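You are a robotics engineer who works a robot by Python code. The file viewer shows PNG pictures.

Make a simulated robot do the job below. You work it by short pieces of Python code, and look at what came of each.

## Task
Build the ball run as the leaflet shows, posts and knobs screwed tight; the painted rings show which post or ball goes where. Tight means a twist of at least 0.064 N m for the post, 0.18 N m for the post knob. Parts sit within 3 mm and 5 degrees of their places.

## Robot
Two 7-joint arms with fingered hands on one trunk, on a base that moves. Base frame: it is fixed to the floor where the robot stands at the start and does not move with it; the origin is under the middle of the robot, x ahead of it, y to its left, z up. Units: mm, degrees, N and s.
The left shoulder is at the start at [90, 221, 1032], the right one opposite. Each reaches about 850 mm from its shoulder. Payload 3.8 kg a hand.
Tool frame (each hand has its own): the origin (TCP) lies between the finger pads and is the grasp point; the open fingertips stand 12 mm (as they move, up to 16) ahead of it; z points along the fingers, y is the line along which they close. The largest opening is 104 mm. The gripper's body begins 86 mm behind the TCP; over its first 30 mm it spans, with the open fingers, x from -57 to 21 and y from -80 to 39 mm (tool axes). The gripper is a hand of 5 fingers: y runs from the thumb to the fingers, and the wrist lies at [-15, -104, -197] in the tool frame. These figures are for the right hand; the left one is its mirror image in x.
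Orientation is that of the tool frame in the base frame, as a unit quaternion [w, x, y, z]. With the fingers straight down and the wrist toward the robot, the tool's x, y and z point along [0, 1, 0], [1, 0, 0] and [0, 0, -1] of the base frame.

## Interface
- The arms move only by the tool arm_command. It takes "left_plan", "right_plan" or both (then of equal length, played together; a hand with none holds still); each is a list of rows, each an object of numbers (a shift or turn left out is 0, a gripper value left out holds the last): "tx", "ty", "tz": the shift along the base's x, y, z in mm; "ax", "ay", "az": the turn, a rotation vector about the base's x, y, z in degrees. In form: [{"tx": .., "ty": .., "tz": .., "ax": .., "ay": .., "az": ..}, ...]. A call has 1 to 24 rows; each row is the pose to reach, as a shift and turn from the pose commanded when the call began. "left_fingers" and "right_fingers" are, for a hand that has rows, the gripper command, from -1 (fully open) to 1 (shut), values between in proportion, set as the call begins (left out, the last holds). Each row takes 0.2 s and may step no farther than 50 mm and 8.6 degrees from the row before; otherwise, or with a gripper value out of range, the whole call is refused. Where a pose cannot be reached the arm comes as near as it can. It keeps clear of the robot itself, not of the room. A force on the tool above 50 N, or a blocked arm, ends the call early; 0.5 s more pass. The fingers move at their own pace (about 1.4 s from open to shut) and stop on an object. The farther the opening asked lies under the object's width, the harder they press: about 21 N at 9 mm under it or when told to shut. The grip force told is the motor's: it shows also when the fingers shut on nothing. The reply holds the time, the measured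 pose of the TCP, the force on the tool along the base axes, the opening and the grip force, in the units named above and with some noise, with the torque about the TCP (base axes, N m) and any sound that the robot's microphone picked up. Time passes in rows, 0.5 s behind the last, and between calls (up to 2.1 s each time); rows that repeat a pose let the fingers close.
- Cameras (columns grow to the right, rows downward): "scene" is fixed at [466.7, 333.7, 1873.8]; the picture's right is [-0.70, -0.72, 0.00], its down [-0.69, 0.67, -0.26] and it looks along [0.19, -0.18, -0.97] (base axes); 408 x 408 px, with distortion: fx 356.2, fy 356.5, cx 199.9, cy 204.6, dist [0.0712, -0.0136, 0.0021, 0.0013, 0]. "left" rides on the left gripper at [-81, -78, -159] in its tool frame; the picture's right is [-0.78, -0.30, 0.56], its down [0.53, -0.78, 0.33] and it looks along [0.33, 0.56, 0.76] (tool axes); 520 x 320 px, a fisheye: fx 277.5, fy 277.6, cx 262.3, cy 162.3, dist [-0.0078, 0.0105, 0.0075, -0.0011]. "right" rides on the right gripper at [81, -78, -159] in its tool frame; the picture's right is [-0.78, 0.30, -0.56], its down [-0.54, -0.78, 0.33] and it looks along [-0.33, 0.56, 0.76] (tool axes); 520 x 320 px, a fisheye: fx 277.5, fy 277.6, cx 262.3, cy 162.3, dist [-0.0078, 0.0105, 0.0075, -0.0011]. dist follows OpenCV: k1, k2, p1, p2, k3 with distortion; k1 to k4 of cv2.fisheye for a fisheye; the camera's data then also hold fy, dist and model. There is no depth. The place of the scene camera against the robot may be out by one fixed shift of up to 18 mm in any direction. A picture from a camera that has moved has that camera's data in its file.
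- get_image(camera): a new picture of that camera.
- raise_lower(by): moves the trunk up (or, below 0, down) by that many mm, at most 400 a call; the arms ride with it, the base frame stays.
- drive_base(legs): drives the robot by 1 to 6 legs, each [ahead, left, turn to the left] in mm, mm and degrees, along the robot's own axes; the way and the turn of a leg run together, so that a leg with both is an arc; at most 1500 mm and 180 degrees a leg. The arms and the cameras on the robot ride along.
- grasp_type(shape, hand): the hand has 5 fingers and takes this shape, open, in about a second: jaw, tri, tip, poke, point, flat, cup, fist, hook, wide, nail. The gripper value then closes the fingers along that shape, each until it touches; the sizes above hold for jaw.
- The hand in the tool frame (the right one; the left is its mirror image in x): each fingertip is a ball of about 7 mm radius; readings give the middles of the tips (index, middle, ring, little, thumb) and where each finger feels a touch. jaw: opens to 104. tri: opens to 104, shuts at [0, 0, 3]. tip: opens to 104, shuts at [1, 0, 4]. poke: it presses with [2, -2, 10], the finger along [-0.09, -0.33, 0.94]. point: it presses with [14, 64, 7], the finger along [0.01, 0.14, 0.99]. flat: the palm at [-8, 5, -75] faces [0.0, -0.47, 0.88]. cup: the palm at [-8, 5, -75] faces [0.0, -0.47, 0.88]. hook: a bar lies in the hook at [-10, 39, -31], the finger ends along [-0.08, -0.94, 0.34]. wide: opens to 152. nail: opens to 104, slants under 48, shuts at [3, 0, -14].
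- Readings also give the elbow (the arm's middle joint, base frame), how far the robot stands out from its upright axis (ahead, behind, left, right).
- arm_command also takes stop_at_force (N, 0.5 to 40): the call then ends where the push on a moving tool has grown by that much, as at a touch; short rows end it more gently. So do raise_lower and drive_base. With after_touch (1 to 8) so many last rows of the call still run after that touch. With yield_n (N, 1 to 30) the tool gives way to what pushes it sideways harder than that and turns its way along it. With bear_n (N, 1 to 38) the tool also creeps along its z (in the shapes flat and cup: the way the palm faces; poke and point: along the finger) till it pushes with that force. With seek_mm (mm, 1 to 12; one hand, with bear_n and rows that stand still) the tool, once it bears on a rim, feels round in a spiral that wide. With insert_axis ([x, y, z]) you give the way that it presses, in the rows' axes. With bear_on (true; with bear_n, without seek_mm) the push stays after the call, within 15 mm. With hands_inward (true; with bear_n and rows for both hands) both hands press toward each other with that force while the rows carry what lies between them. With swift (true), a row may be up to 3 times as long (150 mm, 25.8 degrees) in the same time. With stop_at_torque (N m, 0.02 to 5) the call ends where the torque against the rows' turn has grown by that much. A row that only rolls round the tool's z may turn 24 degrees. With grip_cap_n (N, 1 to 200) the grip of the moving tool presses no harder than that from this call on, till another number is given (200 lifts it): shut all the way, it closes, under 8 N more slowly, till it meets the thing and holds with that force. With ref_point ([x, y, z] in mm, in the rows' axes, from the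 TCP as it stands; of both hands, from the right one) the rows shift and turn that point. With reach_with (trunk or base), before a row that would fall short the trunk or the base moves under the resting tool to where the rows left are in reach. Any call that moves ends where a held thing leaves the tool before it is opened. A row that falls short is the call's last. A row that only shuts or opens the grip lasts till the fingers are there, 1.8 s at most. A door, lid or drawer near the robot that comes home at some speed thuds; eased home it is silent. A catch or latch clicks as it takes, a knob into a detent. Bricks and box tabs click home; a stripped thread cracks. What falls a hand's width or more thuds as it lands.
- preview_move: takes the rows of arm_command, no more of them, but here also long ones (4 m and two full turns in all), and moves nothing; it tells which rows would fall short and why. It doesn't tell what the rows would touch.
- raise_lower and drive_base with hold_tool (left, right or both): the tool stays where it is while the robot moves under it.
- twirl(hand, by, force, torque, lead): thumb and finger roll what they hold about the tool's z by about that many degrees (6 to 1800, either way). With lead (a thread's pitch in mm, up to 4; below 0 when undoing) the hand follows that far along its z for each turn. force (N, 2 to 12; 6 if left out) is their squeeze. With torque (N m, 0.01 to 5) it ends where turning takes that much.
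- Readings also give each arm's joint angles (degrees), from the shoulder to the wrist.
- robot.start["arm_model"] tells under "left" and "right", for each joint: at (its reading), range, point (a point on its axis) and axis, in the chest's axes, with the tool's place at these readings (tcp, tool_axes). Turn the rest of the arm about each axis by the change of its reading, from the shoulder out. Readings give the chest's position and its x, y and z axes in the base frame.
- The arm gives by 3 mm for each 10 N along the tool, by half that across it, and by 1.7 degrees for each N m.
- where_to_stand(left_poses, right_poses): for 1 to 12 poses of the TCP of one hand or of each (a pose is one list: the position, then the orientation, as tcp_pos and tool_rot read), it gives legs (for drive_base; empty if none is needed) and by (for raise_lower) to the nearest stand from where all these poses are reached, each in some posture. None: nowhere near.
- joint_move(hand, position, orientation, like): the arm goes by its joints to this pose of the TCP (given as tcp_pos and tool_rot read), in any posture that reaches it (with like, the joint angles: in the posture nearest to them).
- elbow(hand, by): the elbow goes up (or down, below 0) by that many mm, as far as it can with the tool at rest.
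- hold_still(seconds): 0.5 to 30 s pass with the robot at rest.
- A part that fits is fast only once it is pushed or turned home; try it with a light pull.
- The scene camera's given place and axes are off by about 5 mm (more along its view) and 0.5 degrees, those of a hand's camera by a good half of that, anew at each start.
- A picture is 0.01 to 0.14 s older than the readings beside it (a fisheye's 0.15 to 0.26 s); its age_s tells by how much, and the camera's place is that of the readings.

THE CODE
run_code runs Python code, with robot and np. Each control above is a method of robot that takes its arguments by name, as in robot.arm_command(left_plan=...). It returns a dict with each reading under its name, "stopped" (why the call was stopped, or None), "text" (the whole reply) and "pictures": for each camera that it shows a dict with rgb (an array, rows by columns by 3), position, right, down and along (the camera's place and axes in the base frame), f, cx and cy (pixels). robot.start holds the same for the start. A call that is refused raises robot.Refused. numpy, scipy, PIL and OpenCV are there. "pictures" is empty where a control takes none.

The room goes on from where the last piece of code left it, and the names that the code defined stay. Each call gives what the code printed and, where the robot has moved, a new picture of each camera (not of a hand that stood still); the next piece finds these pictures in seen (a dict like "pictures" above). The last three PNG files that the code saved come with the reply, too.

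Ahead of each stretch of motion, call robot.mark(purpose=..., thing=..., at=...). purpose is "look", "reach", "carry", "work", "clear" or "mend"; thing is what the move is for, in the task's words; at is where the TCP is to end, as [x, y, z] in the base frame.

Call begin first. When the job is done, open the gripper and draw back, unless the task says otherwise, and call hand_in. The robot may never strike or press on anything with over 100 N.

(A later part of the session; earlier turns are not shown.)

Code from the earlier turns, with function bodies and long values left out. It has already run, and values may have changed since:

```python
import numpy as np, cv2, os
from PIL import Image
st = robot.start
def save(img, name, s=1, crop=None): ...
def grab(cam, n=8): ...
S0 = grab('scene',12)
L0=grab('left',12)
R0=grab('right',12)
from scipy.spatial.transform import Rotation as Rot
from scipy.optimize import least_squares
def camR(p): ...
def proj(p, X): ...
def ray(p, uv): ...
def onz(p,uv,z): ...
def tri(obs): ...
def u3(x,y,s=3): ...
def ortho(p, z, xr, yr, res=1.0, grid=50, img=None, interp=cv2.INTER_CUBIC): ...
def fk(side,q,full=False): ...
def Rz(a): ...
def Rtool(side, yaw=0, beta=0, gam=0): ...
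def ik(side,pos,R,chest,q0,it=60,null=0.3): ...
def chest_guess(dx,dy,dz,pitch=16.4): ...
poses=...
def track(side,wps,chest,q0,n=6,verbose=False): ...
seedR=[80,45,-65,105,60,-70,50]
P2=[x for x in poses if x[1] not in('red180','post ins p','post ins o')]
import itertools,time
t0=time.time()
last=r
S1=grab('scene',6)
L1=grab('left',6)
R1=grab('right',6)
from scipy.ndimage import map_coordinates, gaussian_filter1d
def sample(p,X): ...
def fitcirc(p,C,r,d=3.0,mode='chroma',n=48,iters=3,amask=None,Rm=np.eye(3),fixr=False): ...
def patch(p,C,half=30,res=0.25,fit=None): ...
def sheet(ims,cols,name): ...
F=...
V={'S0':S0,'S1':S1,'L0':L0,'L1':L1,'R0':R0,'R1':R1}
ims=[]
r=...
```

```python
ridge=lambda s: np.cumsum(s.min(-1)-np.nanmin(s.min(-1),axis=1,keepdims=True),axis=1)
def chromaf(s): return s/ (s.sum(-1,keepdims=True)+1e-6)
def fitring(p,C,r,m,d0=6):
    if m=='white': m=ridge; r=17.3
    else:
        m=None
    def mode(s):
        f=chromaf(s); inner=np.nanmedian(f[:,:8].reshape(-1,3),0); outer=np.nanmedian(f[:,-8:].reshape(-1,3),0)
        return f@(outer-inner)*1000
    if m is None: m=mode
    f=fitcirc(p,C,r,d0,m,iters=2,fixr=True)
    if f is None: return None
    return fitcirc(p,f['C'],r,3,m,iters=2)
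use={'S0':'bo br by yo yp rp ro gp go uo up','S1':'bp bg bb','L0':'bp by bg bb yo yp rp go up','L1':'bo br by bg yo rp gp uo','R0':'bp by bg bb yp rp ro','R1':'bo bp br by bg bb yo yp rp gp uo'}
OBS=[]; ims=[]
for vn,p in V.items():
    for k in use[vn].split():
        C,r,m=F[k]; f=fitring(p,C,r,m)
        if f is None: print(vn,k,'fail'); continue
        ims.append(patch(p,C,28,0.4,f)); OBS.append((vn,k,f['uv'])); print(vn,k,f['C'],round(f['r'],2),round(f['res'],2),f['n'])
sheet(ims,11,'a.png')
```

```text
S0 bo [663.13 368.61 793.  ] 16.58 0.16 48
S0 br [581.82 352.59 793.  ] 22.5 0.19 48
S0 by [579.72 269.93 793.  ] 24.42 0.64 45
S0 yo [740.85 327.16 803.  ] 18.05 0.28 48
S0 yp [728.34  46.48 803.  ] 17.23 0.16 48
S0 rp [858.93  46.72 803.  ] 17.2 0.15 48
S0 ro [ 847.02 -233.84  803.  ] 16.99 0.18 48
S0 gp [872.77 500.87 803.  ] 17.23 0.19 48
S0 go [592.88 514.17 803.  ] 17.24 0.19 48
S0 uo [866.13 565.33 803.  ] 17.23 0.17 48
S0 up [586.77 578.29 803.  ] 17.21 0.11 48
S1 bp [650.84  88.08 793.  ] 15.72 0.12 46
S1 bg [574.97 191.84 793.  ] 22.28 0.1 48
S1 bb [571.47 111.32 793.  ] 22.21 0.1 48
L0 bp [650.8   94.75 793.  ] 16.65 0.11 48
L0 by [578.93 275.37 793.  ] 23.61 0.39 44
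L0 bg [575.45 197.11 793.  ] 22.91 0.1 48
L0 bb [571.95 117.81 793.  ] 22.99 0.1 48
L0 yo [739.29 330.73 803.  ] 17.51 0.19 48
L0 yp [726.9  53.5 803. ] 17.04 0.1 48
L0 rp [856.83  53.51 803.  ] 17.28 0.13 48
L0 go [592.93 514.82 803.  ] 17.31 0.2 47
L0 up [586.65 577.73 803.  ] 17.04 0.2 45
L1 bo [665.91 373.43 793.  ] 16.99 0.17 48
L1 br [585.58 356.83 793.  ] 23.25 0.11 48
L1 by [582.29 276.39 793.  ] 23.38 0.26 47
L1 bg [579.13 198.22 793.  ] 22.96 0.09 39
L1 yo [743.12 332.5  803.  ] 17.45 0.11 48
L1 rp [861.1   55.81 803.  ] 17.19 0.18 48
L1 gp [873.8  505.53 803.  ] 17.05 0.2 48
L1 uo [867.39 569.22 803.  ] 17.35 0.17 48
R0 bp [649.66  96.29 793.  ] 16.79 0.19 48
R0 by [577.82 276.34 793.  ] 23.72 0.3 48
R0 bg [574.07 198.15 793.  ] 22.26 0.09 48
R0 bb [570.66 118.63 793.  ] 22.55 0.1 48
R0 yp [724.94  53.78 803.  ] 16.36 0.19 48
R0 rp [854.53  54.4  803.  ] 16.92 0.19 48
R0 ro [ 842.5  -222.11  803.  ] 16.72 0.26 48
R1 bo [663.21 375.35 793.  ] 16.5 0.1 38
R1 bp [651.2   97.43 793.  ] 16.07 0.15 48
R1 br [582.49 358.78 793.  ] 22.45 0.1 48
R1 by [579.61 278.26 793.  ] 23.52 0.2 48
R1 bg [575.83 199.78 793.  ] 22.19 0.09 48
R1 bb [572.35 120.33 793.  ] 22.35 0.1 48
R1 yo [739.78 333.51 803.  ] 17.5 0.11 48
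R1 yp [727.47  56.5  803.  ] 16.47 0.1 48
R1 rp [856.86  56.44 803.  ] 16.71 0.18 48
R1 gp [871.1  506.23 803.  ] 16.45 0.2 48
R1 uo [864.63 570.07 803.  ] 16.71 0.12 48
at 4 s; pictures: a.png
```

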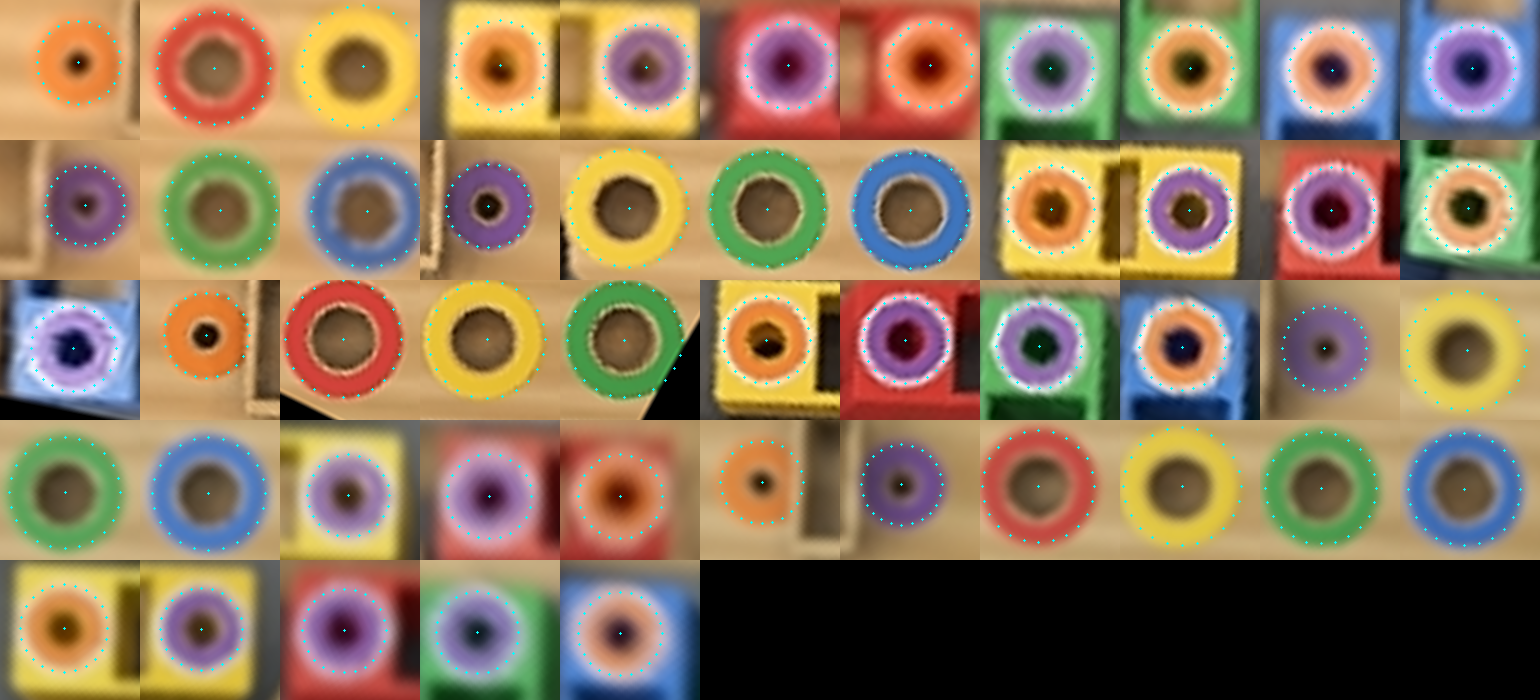

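```python
def corr(p,x):
    # x: 3 shift (cam axes, mm), 3 rotvec (cam axes, deg)
    R=camR(p); q=dict(p); q['position']=p['position']+R.T@x[:3]
    R2=Rot.from_rotvec(np.radians(x[3:6])).as_matrix().T@R
    q['right'],q['down'],q['along']=R2; return q
def wcorr(p,w,c=np.array([0,0,0.])):
    R=Rz(w[2]); q=dict(p); q['position']=R@(p['position']-c)+c+np.r_[w[:2],0]
    for k in('right','down','along'): q[k]=R@p[k]
    return q
CAL={'S':np.zeros(6),'L':np.zeros(6),'R':np.zeros(6)}
def BA(OBS,V,X0,groups,extra=None,verbose=True,sig=0.15,psig=(0.3,0.06)):
    names=sorted({k for _,k,_ in OBS}); views=sorted({v for v,_,_ in OBS}); hv=[v for v in views if v[0]!='S']
    ni={k:i for i,k in enumerate(names)}
    byv={v:([ni[k] for vv,k,_ in OBS if vv==v],np.array([uv for vv,_,uv in OBS if vv==v])) for v in views}
    def unpack(x):
        return {'S':x[0:6],'L':x[6:12],'R':x[12:18]},x[18:21],x[21:21+6*len(hv)].reshape(-1,6),x[21+6*len(hv):].reshape(-1,3)
    def cam(v,c,w,pv):
        p=corr(V[v],c[v[0]])
        if v[0]!='S':
            p=corr(p,pv[hv.index(v)])
            if v in('L0','R0'): p=wcorr(p,w)
        return p
    def res(x):
        c,w,pv,X=unpack(x); o=[]
        for v in views:
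            idx,uv=byv[v]; e=((proj(cam(v,c,w,pv),X[idx])-uv)/sig).ravel(); o.append(np.sign(e)*np.sqrt(2*4*(np.sqrt(1+e*e/4)-1)))
        o+= [c['S'][:3]/12,c['S'][3:]/0.5,c['L'][:3]/2.5,c['L'][3:]/0.3,c['R'][:3]/2.5,c['R'][3:]/0.3,w/np.array([2,2,0.2]),(pv/np.r_[[psig[0]]*3,[psig[1]]*3]).ravel()]
        for g in groups:
            z=np.array([X[ni[k],2] for k in g if k in ni]); 
            if len(z)>1: o.append((z-z.mean())/0.1)
        if extra: o.append(extra({k:X[i] for k,i in ni.items()}))
        return np.concatenate(o)
    x0=np.r_[CAL['S'],CAL['L'],CAL['R'],np.zeros(3+6*len(hv)),np.array([X0[k] for k in names],float).ravel()]
    s=least_squares(res,x0,method='trf',max_nfev=30); c,w,pv,X=unpack(s.x)
    cov=np.linalg.inv(s.jac.T@s.jac); sd=np.sqrt(np.diag(cov)); cs,ws,_,Xs=unpack(sd)
    if verbose:
        for k in c: print(k,c[k],cs[k])
        print('w',w,ws)
        for k in names: print(k,X[ni[k]],Xs[ni[k]])
        for v in views:
            idx,uv=byv[v]; e=proj(cam(v,c,w,pv),X[idx])-uv; print(v,'rms',np.sqrt((e**2).mean()).round(2),'max',np.abs(e).max().round(2),names[idx[np.abs(e).max(1).argmax()]], pv[hv.index(v)] if v in hv else '')
    return c,{k:X[i] for k,i in ni.items()},{v:cam(v,c,w,pv) for v in views}
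OBS=[o for o in OBS if o[1]!='by']
GR=[['bo','bp','br','bg','bb'],['yo','yp','rp','ro','gp','go','uo','up']]
def ext(X):
    d=[np.linalg.norm(X[a]-X[b]) for a,b in[('bo','bp'),('yo','yp'),('ro','rp'),('go','gp'),('uo','up')]]
    return (np.array(d)-np.mean(d))/0.1
c,X,VC=BA(OBS,V,{k:F[k][0] for k in F},GR,ext); CAL.update(c)
print([np.linalg.norm(X[a]-X[b]) for a,b in[('bo','bp'),('yo','yp'),('ro','rp'),('go','gp'),('uo','up')]])
```

```text
S [ 0.76  5.23  5.58  0.02 -0.31  0.02] [4.   4.35 4.1  0.23 0.2  0.18]
L [-0.85  0.11  0.56 -0.17  0.23  0.16] [1.85 1.86 1.86 0.15 0.12 0.15]
R [ 0.82  0.65 -0.1  -0.12  0.07 -0.04] [1.88 1.9  1.79 0.15 0.13 0.15]
w [ 1.05 -0.8   0.04] [1.1  1.42 0.07]
bb [572.35 117.81 788.75] [2.13 2.03 3.45]
bg [575.85 197.91 788.75] [2.11 1.91 3.45]
bo [663.91 374.72 788.75] [2.23 2.07 3.45]
bp [651.8   94.62 788.77] [2.21 2.12 3.45]
br [582.7  358.13 788.75] [2.16 2.02 3.45]
go [594.1  520.14 797.02] [2.31 2.61 3.49]
gp [874.22 507.35 797.02] [2.88 2.65 3.5 ]
ro [ 848.4  -227.15  797.01] [3.1  3.56 3.49]
rp [860.37  52.99 797.01] [2.78 2.44 3.5 ]
uo [867.86 571.77 797.01] [2.93 2.9  3.5 ]
up [587.73 584.15 797.01] [2.39 2.89 3.49]
yo [741.95 333.06 797.03] [2.32 2.04 3.49]
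yp [729.47  52.89 797.01] [2.32 2.28 3.49]
L0 rms 0.05 max 0.08 yo [ 0.   -0.12  0.08  0.   -0.03 -0.04]
L1 rms 0.05 max 0.1 bo [-0.01  0.12 -0.08 -0.01  0.03  0.05]
R0 rms 0.09 max 0.18 bp [-0.03  0.06 -0.11 -0.02 -0.02  0.01]
R1 rms 0.03 max 0.07 rp [ 0.04 -0.05  0.11  0.02  0.02 -0.01]
S0 rms 0.05 max 0.08 br 
S1 rms 0.04 max 0.06 bg 
[np.float64(280.36766430390776), np.float64(280.45332082559486), np.float64(280.39173162088804), np.float64(280.41841014147735), np.float64(280.4024005103268)]
at 4 s; pictures: none, as the robot has not moved
```

```python
def ext(X):
    d=[np.linalg.norm(X[a]-X[b]) for a,b in[('bo','bp'),('yo','yp'),('ro','rp'),('go','gp'),('uo','up')] if a in X and b in X]
    return (np.array(d)-280)/0.1
c,X,VC=BA(OBS,V,X,GR,ext,verbose=False); CAL.update(c); print({k:v.round(1) for k,v in X.items()})
def rod_edges(p,A,B,r,score,ts,d=5):
    # silhouette edge pixels of a rod, both sides
    out=[]; ax=(B-A)/np.linalg.norm(B-A)
    for t in ts:
        C=A+(B-A)*t; v=C-p['position']; n=np.cross(ax,v); n/=np.linalg.norm(n)
        rs=np.arange(r-d,r+d,0.1); pair=[]
        for sg in (1,-1):
            s=sample(p,C+sg*n*rs[:,None])
            if not np.isfinite(s).all(): break
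            f=score(s); g=-np.gradient(gaussian_filter1d(f,2)); k=g.argmax()
            if k in(0,len(rs)-1) or f[:10].mean()-f[-10:].mean()<25: break
            pair.append(proj(p,C+sg*n*rs[k])[0])
        if len(pair)==2: out+=pair
    return np.array(out)
def fitrod(views,A,B,r,score,ts,iters=2,d=6,fixr=False):
    A=np.array(A,float);B=np.array(B,float)
    for it in range(iters):
        E=[(p,rod_edges(p,A,B,r,score,ts,d if it==0 else 4)) for p in views]; E=[(p,ray(p,e)) for p,e in E if len(e)]
        ax=(B-A)/np.linalg.norm(B-A); u=np.cross(ax,[0.3,0.2,1] if abs(ax[2])<.8 else [1,0,0]); u/=np.linalg.norm(u); w=np.cross(ax,u)
        def res(x):
            a=A+u*x[0]+w*x[1]; b=B+u*x[2]+w*x[3]; o=[]
            for i,(p,dd) in enumerate(E):
                n=np.cross(dd,b-a); n/=np.linalg.norm(n,axis=1)[:,None]; o.append(np.abs(n@(a-p['position']))-x[4+i])
            return np.concatenate(o+[x[:4]*0.02])
        s=least_squares(res,np.r_[np.zeros(4),[r]*len(E)],loss='cauchy',f_scale=0.3); x=s.x
        A,B=A+u*x[0]+w*x[1],B+u*x[2]+w*x[3]
    return A,B,x[4:],np.median(np.abs(s.fun)),[len(e) for _,e in E]
s_or=lambda s:s[...,0]-s[...,2]
s_pu=lambda s:(s[...,2]-s[...,1])*1.5
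ts=np.linspace(0.03,0.97,30)
vs=[VC[k] for k in('S0','L0','L1','R0','R1')]
po=fitrod(vs,[798,358,785],[786,95,785],8,s_or,ts); print(po)
pp=fitrod(vs,[857,356,785],[845,93,785],8,s_pu,ts); print(pp)
z=po[0][2]
Image.fromarray(np.vstack([ortho(VC[k],z,(740,890),(50,400),0.3,10) for k in('L1','L0')])).save('a.png')
Image.fromarray(np.vstack([ortho(VC[k],z,(740,890),(50,400),0.3,10) for k in('R1','S0')])).save('b.png')
```

```text
{'bb': array([572.4, 118. , 789.5]), 'bg': array([575.9, 198. , 789.5]), 'bo': array([663.8, 374.5, 789.5]), 'bp': array([651.7,  94.8, 789.5]), 'br': array([582.7, 358. , 789.5]), 'go': array([594.1, 519.7, 797.7]), 'gp': array([873.8, 507. , 797.7]), 'ro': array([ 848. , -226.5,  797.7]), 'rp': array([860. ,  53.3, 797.7]), 'uo': array([867.4, 571.3, 797.7]), 'up': array([587.7, 583.7, 797.7]), 'yo': array([741.7, 332.9, 797.7]), 'yp': array([729.2,  53.2, 797.7])}
(array([799.13, 357.95, 787.29]), array([787.92,  94.91, 786.92]), array([7.13, 6.76, 6.85, 7.05, 7.16]), np.float64(0.1398515651715031), [60, 60, 60, 44, 60])
(array([858.44, 355.93, 787.72]), array([847.41,  92.89, 787.18]), array([6.93, 6.54, 6.7 , 6.89, 6.93]), np.float64(0.17195220810570078), [60, 46, 60, 32, 60])
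at 4 s; pictures: a.png, b.png
```

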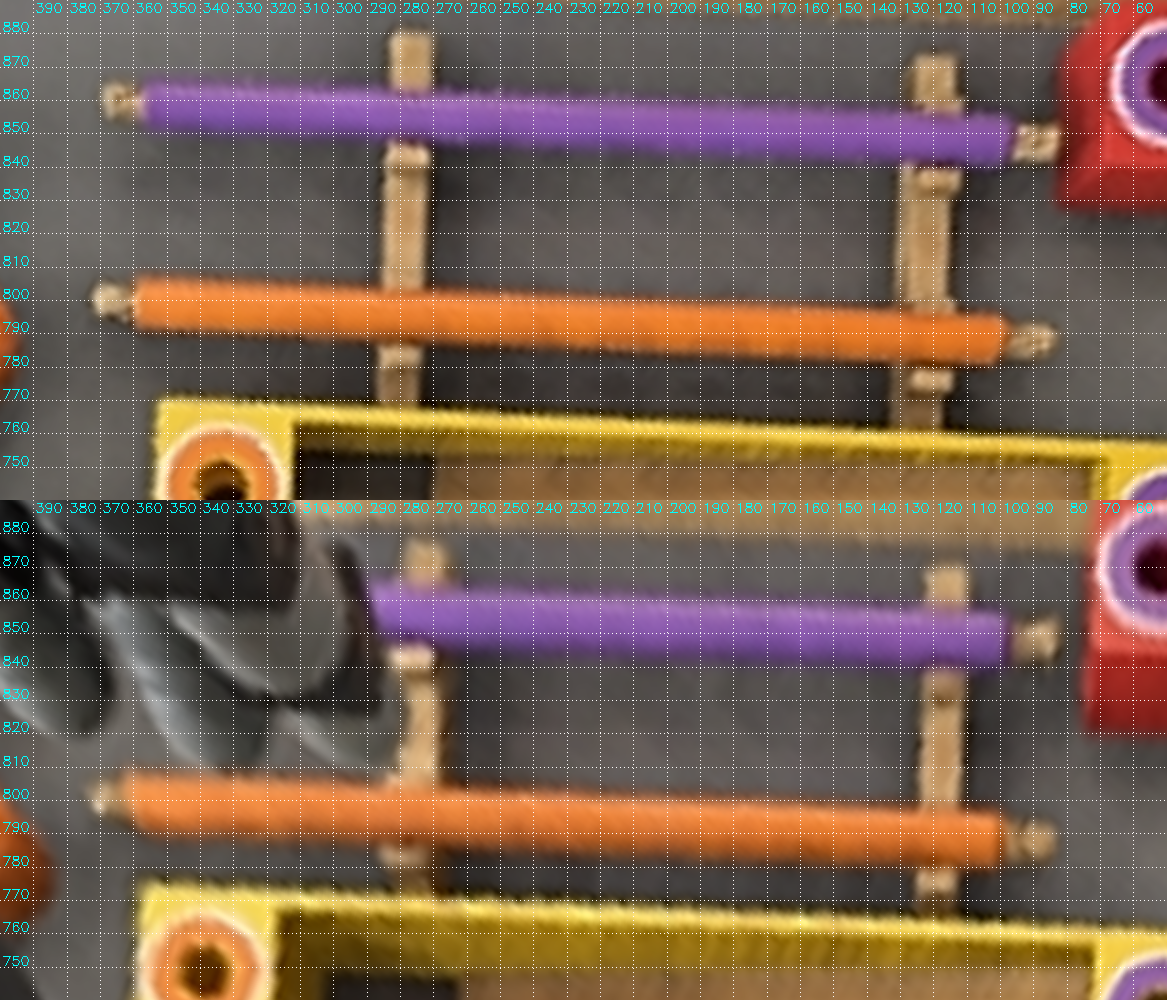

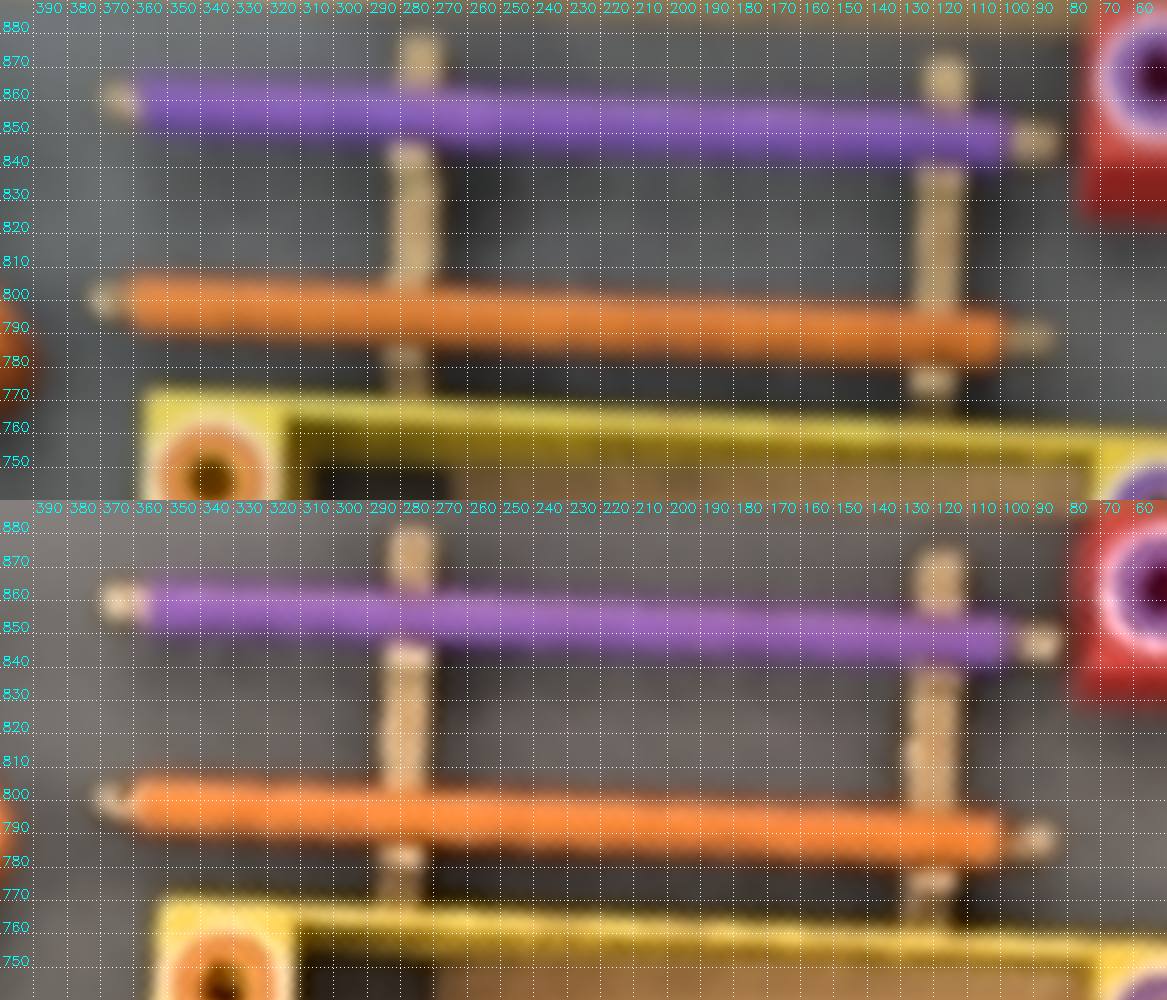

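```python
ims=[]
for k in('L0','L1','R1','S0'):
    for C in([799.5,366,787],[787.8,92,787],[858.7,364,787.5],[847.3,90,787.2]):
        ims.append(patch(VC[k],np.array(C,float),18,0.1))
sheet(ims,4,'a.png')
for nm,(A,B) in(('o',po[:2]),('p',pp[:2])):
    ax=(B-A)/np.linalg.norm(B-A)
    for k in('L0','L1','R1','S0'):
        s_=np.arange(-30,295,0.1); s=sample(VC[k],A+ax*s_[:,None]); 
        col=(s_or(s)-1.2*(s[:,1]-s[:,2]) if nm=='o' else s_pu(s)); br=s[:,0]-s[:,2]+0.5*s.mean(1)
        gc=np.nan_to_num(np.gradient(gaussian_filter1d(col,4))); gb=np.nan_to_num(np.gradient(gaussian_filter1d(br,4)))
        def pk(g,a,b): m=(s_>a)&(s_<b); return round(s_[m][g[m].argmax()],1)
        print(nm,k,pk(gb,-25,-9),pk(gc,-8,5),pk(-gc,252,264),pk(-gb,266,282))
Image.fromarray(np.vstack([ortho(VC[k],757,(500,900),(-260,100),0.5,20) for k in('L0',)])).save('b.png')
Image.fromarray(np.vstack([ortho(VC[k],757,(500,900),(-260,100),0.5,20) for k in('R1',)])).save('c.png')
```

```text
o L0 -14.4 -3.4 259.0 274.6
o L1 -14.0 -1.4 259.8 273.3
o R1 -14.8 -3.3 259.0 274.0
o S0 -13.3 -1.3 258.8 273.8
p L0 -19.3 3.2 258.7 272.9
p L1 -13.1 -1.2 260.1 273.4
p R1 -13.1 -2.5 258.9 273.2
p S0 -13.0 -0.4 259.7 273.3
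at 4 s; pictures: a.png, b.png, c.png
```

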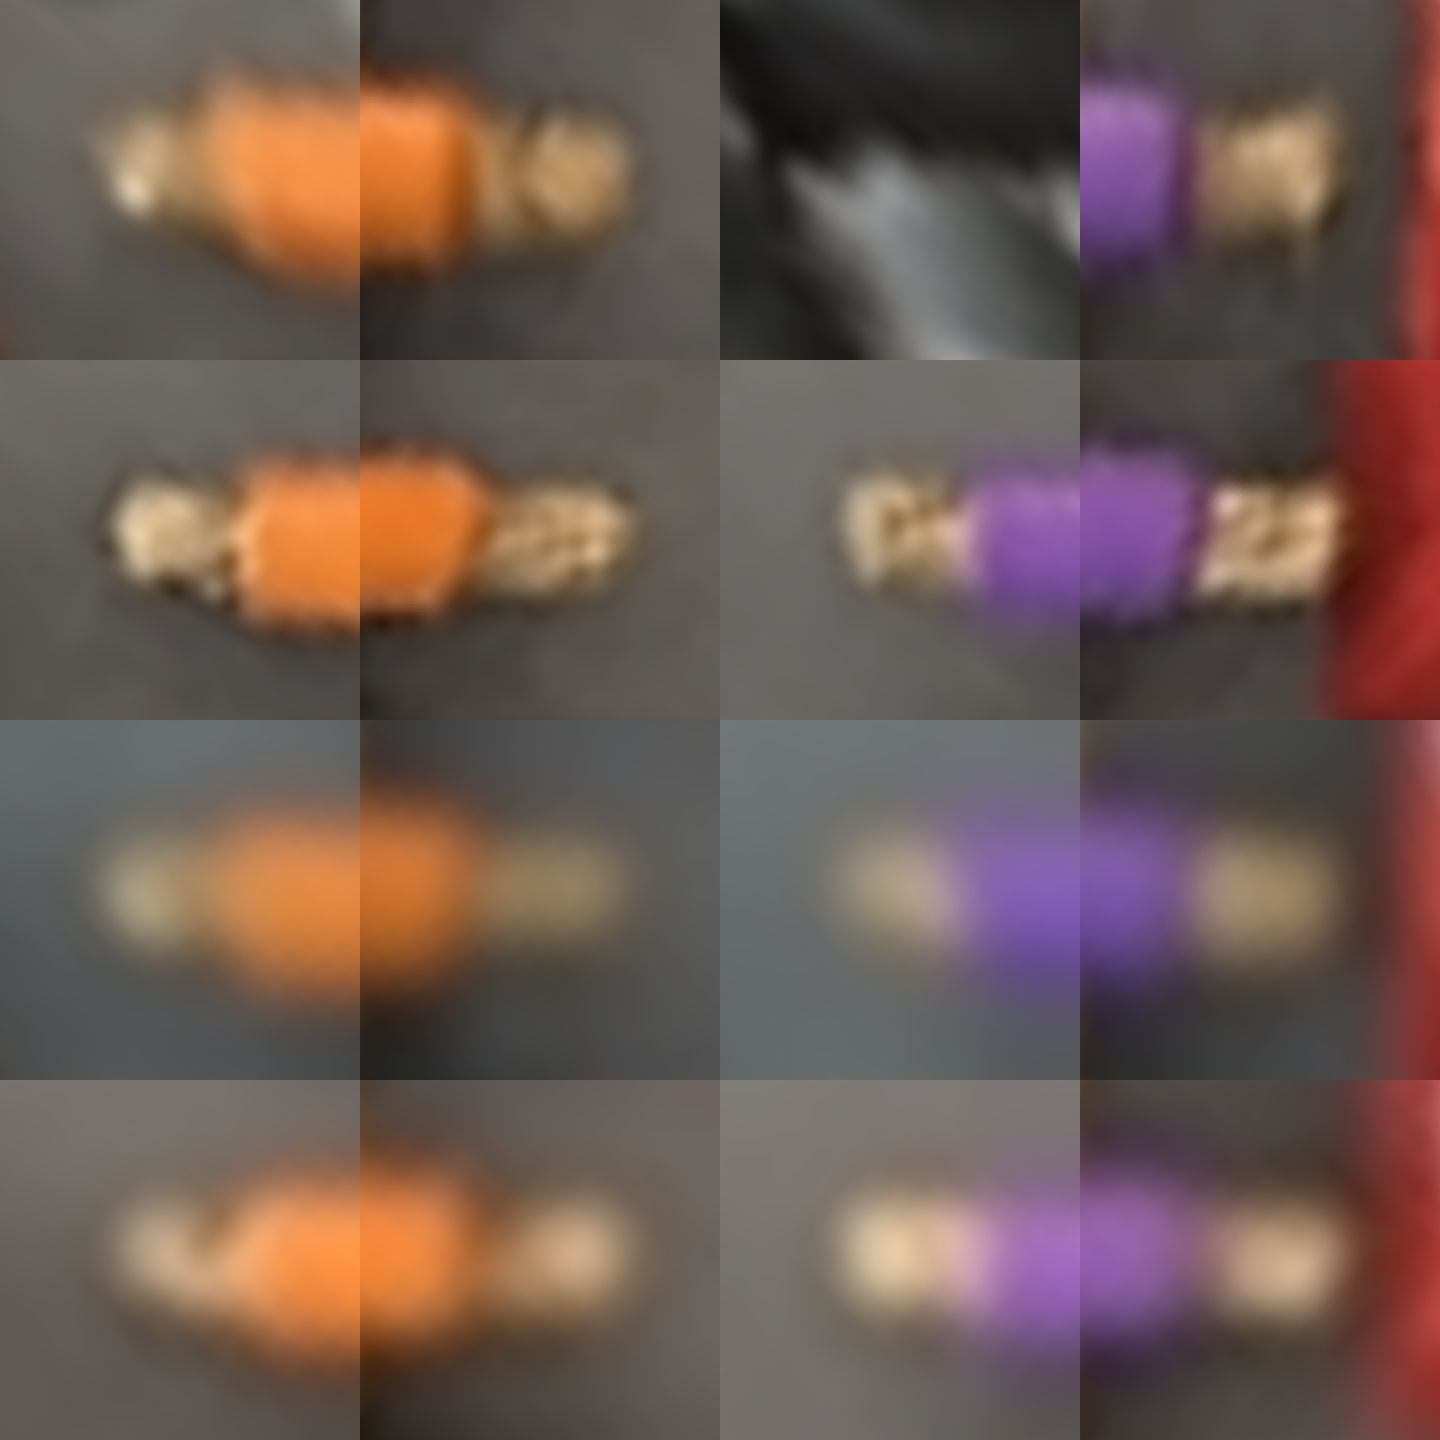

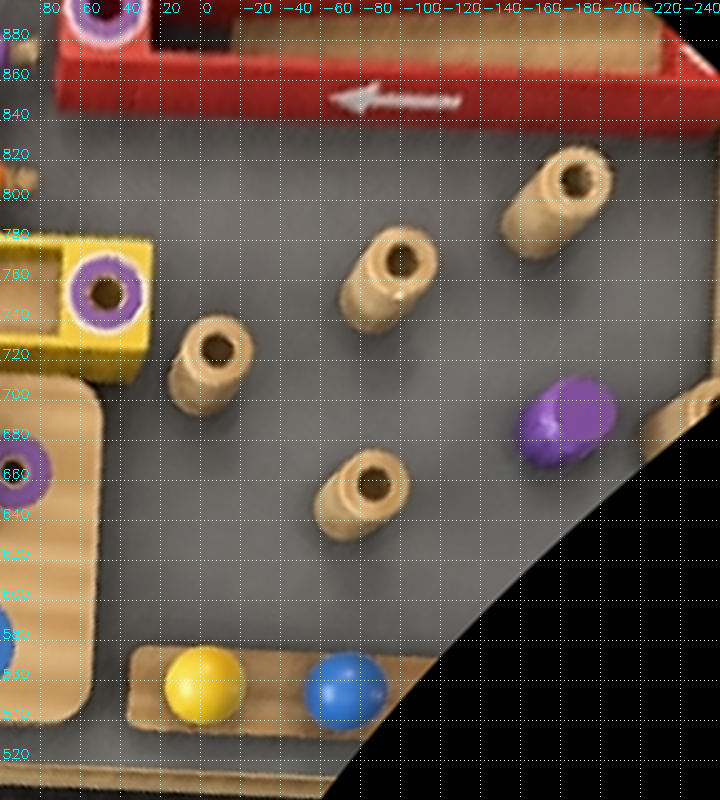

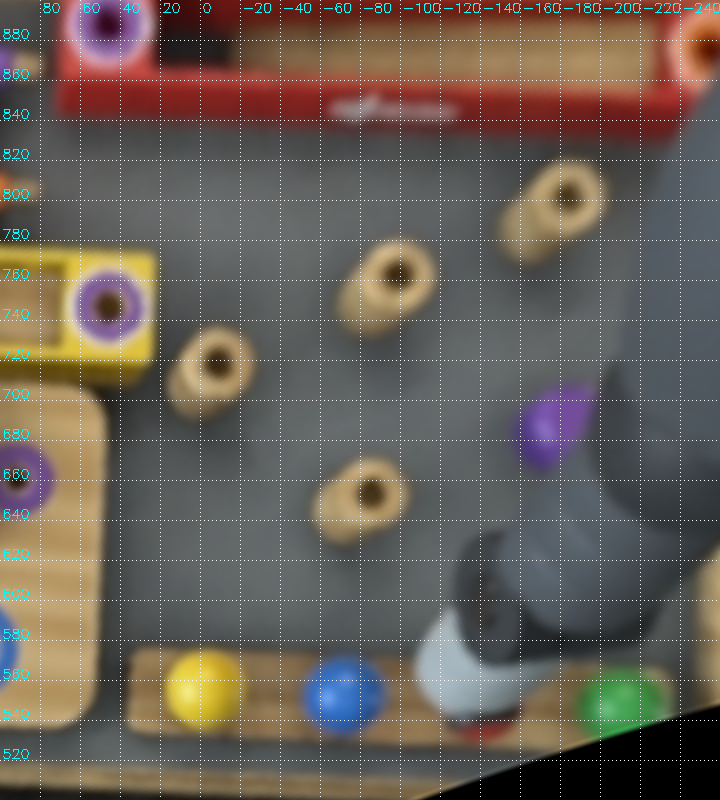

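```python
def q2R(q): return Rot.from_quat([q[1],q[2],q[3],q[0]]).as_matrix()
def R2q(R): x,y,z,w=Rot.from_matrix(R).as_quat(); return [w,x,y,z]
def pose(side,r=None):
    r=r or last; return np.array(r[side+'_tcp_pos'],float),q2R(r[side+'_tool_rot'])
def gcmd(gap): return float(np.clip(1-2*gap/104,-1,1))
def rang(A,B): return np.degrees(np.linalg.norm(Rot.from_matrix(B@A.T).as_rotvec()))
def dense(start,wps,v,w,rnd):
    pts=[start]+[(np.array(p,float),R) for p,R in wps]; Ps=[pts[0][0]]; Qs=[pts[0][1]]
    for (p0,R0),(p1,R1) in zip(pts[:-1],pts[1:]):
        n=max(2,int(40*max(np.linalg.norm(p1-p0)/v,rang(R0,R1)/w))); rv=Rot.from_matrix(R1@R0.T).as_rotvec()
        for t in np.linspace(0,1,n+1)[1:]: Ps.append(p0+(p1-p0)*t); Qs.append(Rot.from_rotvec(rv*t).as_matrix()@R0)
    return np.array(Ps),np.array(Qs)
def plan(side,wps,v=42,w=7.5,n=None,ease=1.6,start=None):
    s0=start or pose(side); Ps,Qs=dense(s0,wps,v,w,0); N=len(Ps)-1; L=N/40
    n0=max(2,int(np.ceil(L+ease))); n=max(n or 0,n0)
    t=np.linspace(0,1,401); a=min(0.5,max(ease,n-L)/n*0.999) if n>n0 else min(0.5,ease/n)
    vel=np.clip(np.minimum(t,1-t)/a,0,1); s=np.cumsum(vel); s=(s-s[0])/(s[-1]-s[0])
    out=[]
    for k in range(1,n+1):
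        u=np.interp(k/n,t,s)*N; i=min(int(u),N-1); f=u-i
        p=Ps[i]*(1-f)+Ps[i+1]*f; R=Rot.from_rotvec(Rot.from_matrix(Qs[i+1]@Qs[i].T).as_rotvec()*f).as_matrix()@Qs[i]
        out.append((p,R))
    return out
def torows(seq,s0):
    rows=[]
    for p,R in seq:
        d=p-s0[0]; a=np.degrees(Rot.from_matrix(R@s0[1].T).as_rotvec())
        rows.append(dict(tx=round(float(d[0]),2),ty=round(float(d[1]),2),tz=round(float(d[2]),2),ax=round(float(a[0]),3),ay=round(float(a[1]),3),az=round(float(a[2]),3)))
    return rows
def brief(r,sides=('left','right')):
    print('stopped:',r['stopped'],'| clock',r.get('clock'))
    for s in sides:
        print(' ',s,r[s+'_tcp_pos'],r[s+'_tool_rot'],'F',r[s+'_force'],'M',r[s+'_moment'],'gap',r[s+'_finger_gap'],'grip',r[s+'_grip_force'],'\n     q',r[s+'_joint angles'],'elbow',r[s+'_elbow'])
    known=('clock','left_tcp','left_tool','left_force:','left_moment','left_finger_gap','left_grip','left_shape','left_fingertips','left_joint','left_elbow','right_tcp','right_tool','right_force:','right_moment','right_finger_gap','right_grip','right_shape','right_fingertips','right_joint','right_elbow','trunk','robot x','stands','chest')
    for l in r['text'].split('\n'):
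        if l.strip() and not l.startswith(known): print('   >',l)
LOG=[]
def go(left=None,right=None,lg=None,rg=None,v=42,w=7.5,ease=1.6,hold=0,preview=False,quiet=False,**kw):
    global last
    W={s:x for s,x in(('left',left),('right',right)) if x is not None}
    n=max(len(plan(s,x,v,w,ease=ease)) for s,x in W.items())
    seqs={s:plan(s,x,v,w,n,ease) for s,x in W.items()}
    seqs={s:q+[q[-1]]*hold for s,q in seqs.items()}; n+=hold
    if preview:
        idx=list(range(n)) if n<=24 else list(np.linspace(0,n-1,24).round().astype(int))
        r=robot.preview_move(**{s+'_plan':torows([q[i] for i in idx],pose(s)) for s,q in seqs.items()}); print(n,'rows;',r['text']); return r
    chunks=[(0,n)] if n<=24 else [(0,n//2),(n//2,n)]
    ref={s:pose(s) for s in W}
    for a,b in chunks:
        args={s+'_plan':torows(q[a:b],ref[s]) for s,q in seqs.items()}
        if lg is not None and a==0: args['left_fingers']=lg
        if rg is not None and a==0: args['right_fingers']=rg
        r=robot.arm_command(**args,**kw); last=r; LOG.append(r)
        ref={s:q[b-1] for s,q in seqs.items()}
        if r['stopped']: break
    if not quiet:
        brief(r,tuple(W))
        for s in W:
            p,R=pose(s); print('  err',s,p-W[s][-1][0],np.degrees(Rot.from_matrix(R@W[s][-1][1].T).as_rotvec()))
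    return r
def onrod(A,B,y): return A+(B-A)*(y-A[1])/(B[1]-A[1])
YAW=np.degrees(np.arctan2(-(X['bo']-X['bp'])[0],(X['bo']-X['bp'])[1])); print(YAW)
yawp=np.degrees(np.arctan2(-(po[0]-po[1])[0],(po[0]-po[1])[1])); print(yawp)
G=onrod(po[0],po[1],215); Rg=Rtool('right',yawp)
go(right=[(G+[-20,-10,130],Rg),(G+[0,0,50],Rg)],preview=True)
```

```text
-2.476182781418998
-2.4415175131219238
12 rows; every row is in reach
right fingertips at the last pose, as now bent (base frame): [[852.0, 221.0, 835.0], [853.0, 204.0, 834.0], [852.0, 187.0, 837.0], [849.0, 172.0, 856.0], [735.0, 220.0, 835.0]]
at 4 s; pictures: scene
```

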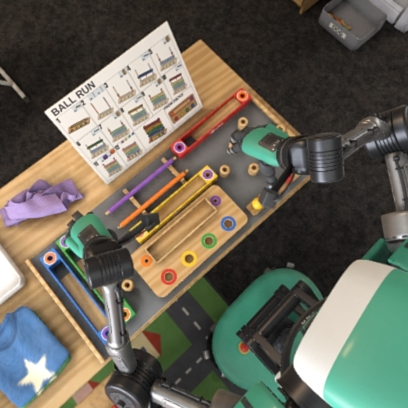

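```python
robot.mark(purpose="reach", thing="orange post", at=G.round().tolist())
r=go(right=[(G+[-20,-10,130],Rg),(G+[0,0,50],Rg)],rg=gcmd(27))
print(r['right_fingertips'])
def cal(p,k): return corr(p,CAL[k])
R2=grab('right',6); save(R2['rgb'],'a.png',3)
```

```text
stopped: None | clock 7.1
  right [795.0, 217.8, 836.7] [-0.004, 0.721, 0.693, 0.004] F [-0.4, 0.1, -1.1] M [-0.03, 0.02, 0.01] gap 28.1 grip 0.0 
     q [89.4, 10.9, -85.0, 68.0, 45.3, -70.8, 65.6] elbow [488.9, -44.1, 1045.8]
   > right joints allow a turn about the tool's z of: [50.0, -90.0]
  err right [ 1.96  2.8  -0.39] [ 0.65 -0.01  0.17]
[[5.9, 20.8, 4.3], [-10.7, 21.2, 4.1], [-26.7, 21.2, 0.2], [-42.5, 22.6, -12.2], [0.4, -20.8, 3.0]]
at 7 s; pictures: scene, right, a.png
```

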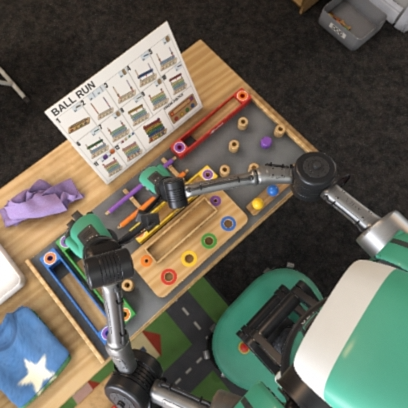

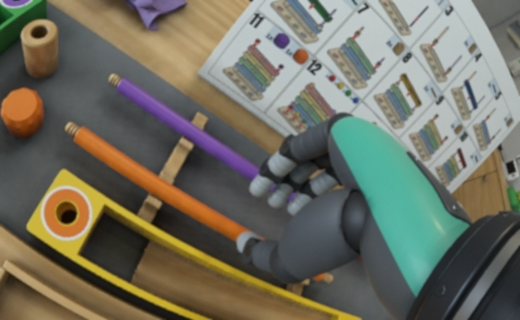

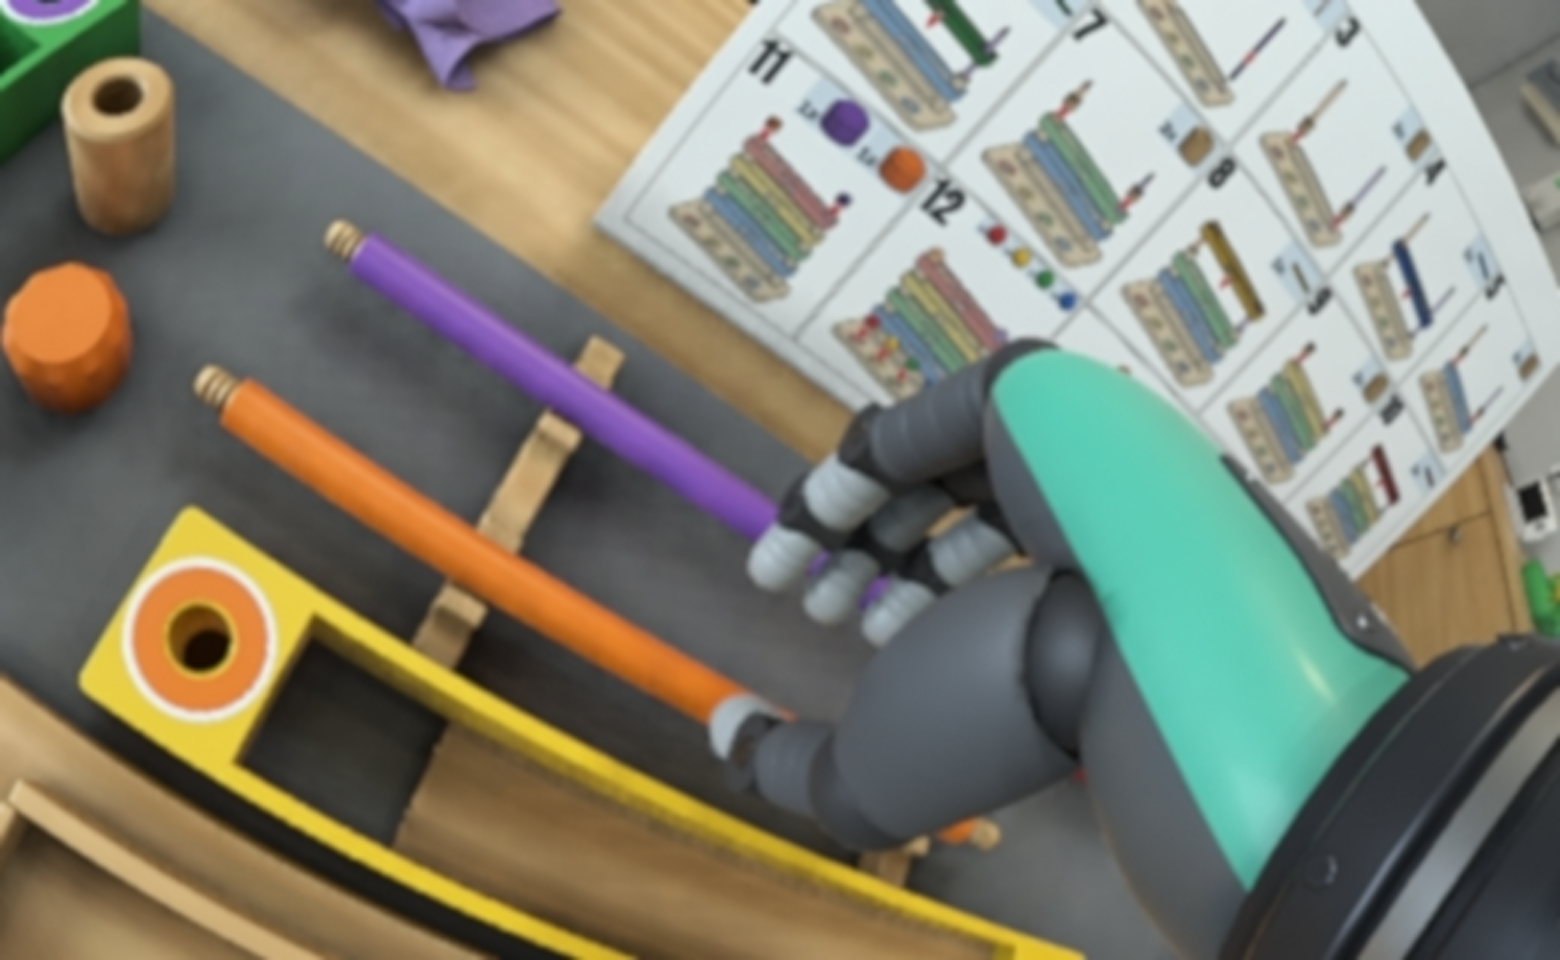

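```python
CAMT={'right':np.array([81,-78,-159.]),'left':np.array([-81,-78,-159.])}
p,R=pose('right'); print(R.T@(R2['position']-p), R.T@camR(R2).T)
p1,Rr=np.array(st['right_tcp_pos']),q2R(st['right_tool_rot']); print(Rr.T@(R0['position']-p1), Rr.T@camR(R0).T)
p1,Rr=np.array(st['left_tcp_pos']),q2R(st['left_tool_rot']); print(Rr.T@(L0['position']-p1), Rr.T@camR(L0).T)
R2c=cal(R2,'R')
ims=[patch(R2c,np.array(C,float),18,0.1) for C in([799.5,366,787],[787.8,92,787],[858.7,364,787.5])]+[patch(R2c,X['yo'],18,0.1)]
sheet(ims,4,'a.png')
f=fitring(R2c,X['yo'],17.3,'white'); print(f, X['yo'])
print(fitcirc(R2c,f['C'],9,2,lambda s:s[...,0]-2*s[...,1]))
print(fitrod([R2c],po[0],po[1],7,s_or,np.linspace(0.03,0.4,20)))
```

```text
[  81.49  -77.85 -159.17] [[-0.77 -0.54 -0.34]
 [ 0.29 -0.78  0.56]
 [-0.56  0.33  0.76]]
[  79.68  -78.52 -158.2 ] [[-0.78 -0.53 -0.33]
 [ 0.3  -0.78  0.56]
 [-0.56  0.33  0.76]]
[ -80.1  -77.9 -158.8] [[-0.78  0.54  0.33]
 [-0.3  -0.78  0.56]
 [ 0.56  0.33  0.76]]
{'C': array([740.82, 332.95, 797.73]), 'r': np.float64(17.52830057555103), 'res': np.float64(0.001101072514918755), 'n': 48, 'uv': array([ 66.01, 212.32])} [741.72 332.94 797.73]
{'C': array([740.83, 332.8 , 797.73]), 'r': np.float64(9.276235887379947), 'res': np.float64(0.00716253816018142), 'n': 48, 'uv': array([ 66.2 , 212.41])}
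(array([797.47, 358.02, 790.43]), array([785.79,  95.  , 792.65]), array([6.88]), np.float64(0.05687743482100105), [40])
at 7 s; pictures: a.png
```

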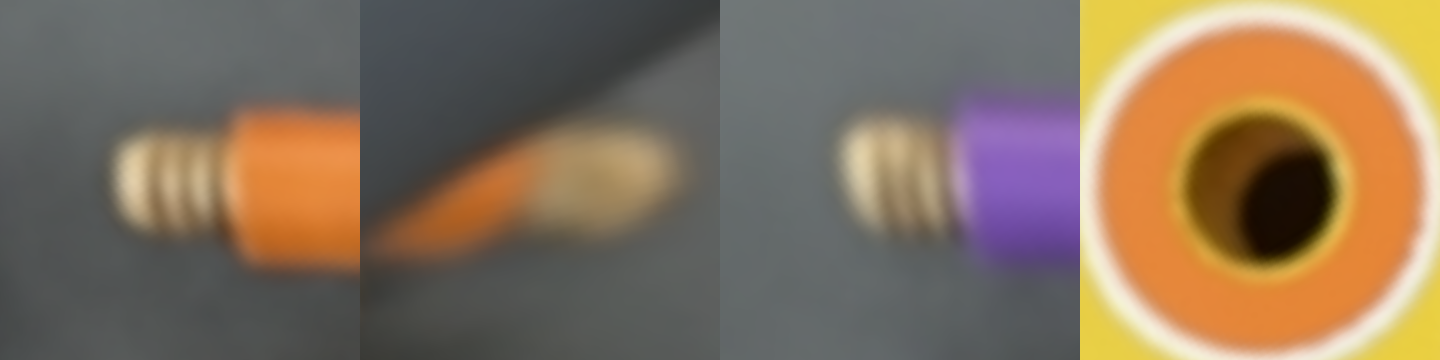

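```python
print(last['pictures'].keys(), seen.keys())
for nm,p in (('call',last['pictures'].get('right')),('seen',seen.get('right')),('grab',R2['all'][0]),('grab',R2['all'][-1])):
    if p: print(nm,p['position'],p['right'],p['along'],p['age_s'])
import json
print(np.array(last['pictures']['right']['right']).tolist() if 'right' in last['pictures'] else None)
ch=(np.array(last['chest position']),np.array(last['chest axes']).T)
t,Rt=fk('right',last['right_joint angles']); print(ch[1]@t+ch[0], last['chest position'], last['trunk travel left (down, up)'], last['robot x, y, heading'])
print(last['text'])
```

```text
dict_keys([]) dict_keys(['scene', 'right', 'left'])
seen [720.4 300.5 996.8] [ 0.26 -0.79  0.55] [ 0.54 -0.35 -0.76] 0.182
grab [720.4 300.5 996.8] [ 0.26 -0.79  0.55] [ 0.54 -0.35 -0.76] 0.182
grab [720.4 300.5 996.8] [ 0.26 -0.79  0.55] [ 0.54 -0.35 -0.76] 0.182
None
[794.27 217.76 837.59] [159.3, 191.8, 1111.6] [-185.0, 271.0] [140.7, 200.1, 0.5]
clock: 7.1
left_tcp_pos: [706.4, 392.5, 1095.8]
left_tool_rot: [0.0, 0.706, 0.708, 0.002]
left_force: [0.2, 0.5, -0.2]
left_moment: [0.0, 0.0, -0.02]
left_finger_gap: 103.7
left_grip_force: 0.0
left_shape: jaw
left_fingertips: [[-6.0, 58.1, 3.0], [10.5, 59.4, 4.0], [28.3, 59.7, 0.1], [42.0, 57.3, -19.3], [0.5, -59.3, 1.1]]
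left_joint angles: [79.3, 29.6, -26.0, 100.2, 41.9, -114.1, 30.7]
left_elbow: [452.8, 556.8, 1035.1]
right_tcp_pos: [795.0, 217.8, 836.7]
right_tool_rot: [-0.004, 0.721, 0.693, 0.004]
right_force: [-0.4, 0.1, -1.1]
right_moment: [-0.03, 0.02, 0.01]
right_finger_gap: 28.1
right_grip_force: 0.0
right_shape: jaw
right_fingertips: [[5.9, 20.8, 4.3], [-10.7, 21.2, 4.1], [-26.7, 21.2, 0.2], [-42.5, 22.6, -12.2], [0.4, -20.8, 3.0]]
right_joint angles: [89.4, 10.9, -85.0, 68.0, 45.3, -70.8, 65.6]
right_elbow: [488.9, -44.1, 1045.8]
right joints allow a turn about the tool's z of: [50.0, -90.0]
trunk travel left (down, up): [-185.0, 271.0]
robot x, y, heading: [140.7, 200.1, 0.5]
stands out: [715.0, 387.0, 422.0, 350.0]
chest position: [159.3, 191.8, 1111.6]
chest axes: [[0.9824, 0.0058, -0.1868], [-0.0044, 1.0, 0.008], [0.1869, -0.0071, 0.9824]]
at 7 s; pictures: none, as the robot has not moved
```

```python
PAIRS={'left':[],'right':[]}
def addpair(side,r,p):
    t,R=pose(side,r); PAIRS[side].append((R.T@(p['position']-t),R.T@camR(p).T))
addpair('left',st,L0); addpair('right',st,R0); addpair('right',last,R2); addpair('left',last,seen['left'])
def mount(side):
    # both hands are mirror images: pool them with the stated figures
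    P=[a for a,b in PAIRS[side]]+[CAMT[side]]*2
    return np.mean(P,0),Rot.from_matrix(np.array([b for a,b in PAIRS[side]])).mean().as_matrix()
def toolof(side,p):
    m,M=mount(side); R=camR(p).T@M.T; return p['position']-R@m,R
def drawpts(p,pts,name=None,s=3,crop=None,img=None,col=(255,0,0)):
    im=cv2.resize(p['rgb'],None,fx=s,fy=s,interpolation=cv2.INTER_CUBIC) if img is None else img
    for uv in proj(p,pts):
        if np.all(np.abs(uv)<2000): cv2.circle(im,(int(round((uv[0]+.5)*s-.5)),int(round((uv[1]+.5)*s-.5))),1,col,-1)
    if name:
        o=im if crop is None else im[crop[1]*s:crop[3]*s,crop[0]*s:crop[2]*s]
        Image.fromarray(o).save(name)
    return im
def ballpts(p,C,r,n=24):
    v=C-p['position']; v/=np.linalg.norm(v); a=np.cross(v,[0.1,0.2,1]); a/=np.linalg.norm(a); b=np.cross(v,a)
    t=np.arange(n)*2*np.pi/n; return C+r*(np.outer(np.cos(t),a)+np.outer(np.sin(t),b))
t,R=toolof('right',R2); print(t,pose('right')[0])
pts=np.vstack([ballpts(R2c,t+R@np.array(f),7) for f in last['right_fingertips']])
drawpts(R2c,pts,'a.png',9,(220,150,340,275));
t,R=toolof('left',L1); L1c=cal(L1,'L')
pts=np.vstack([ballpts(L1c,t+R@np.array(f),7) for f in last['left_fingertips']])
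drawpts(L1c,pts,'b.png',6,(190,110,340,320));
```

```text
[795.28 217.82 837.38] [795.  217.8 836.7]
at 7 s; pictures: a.png, b.png
```

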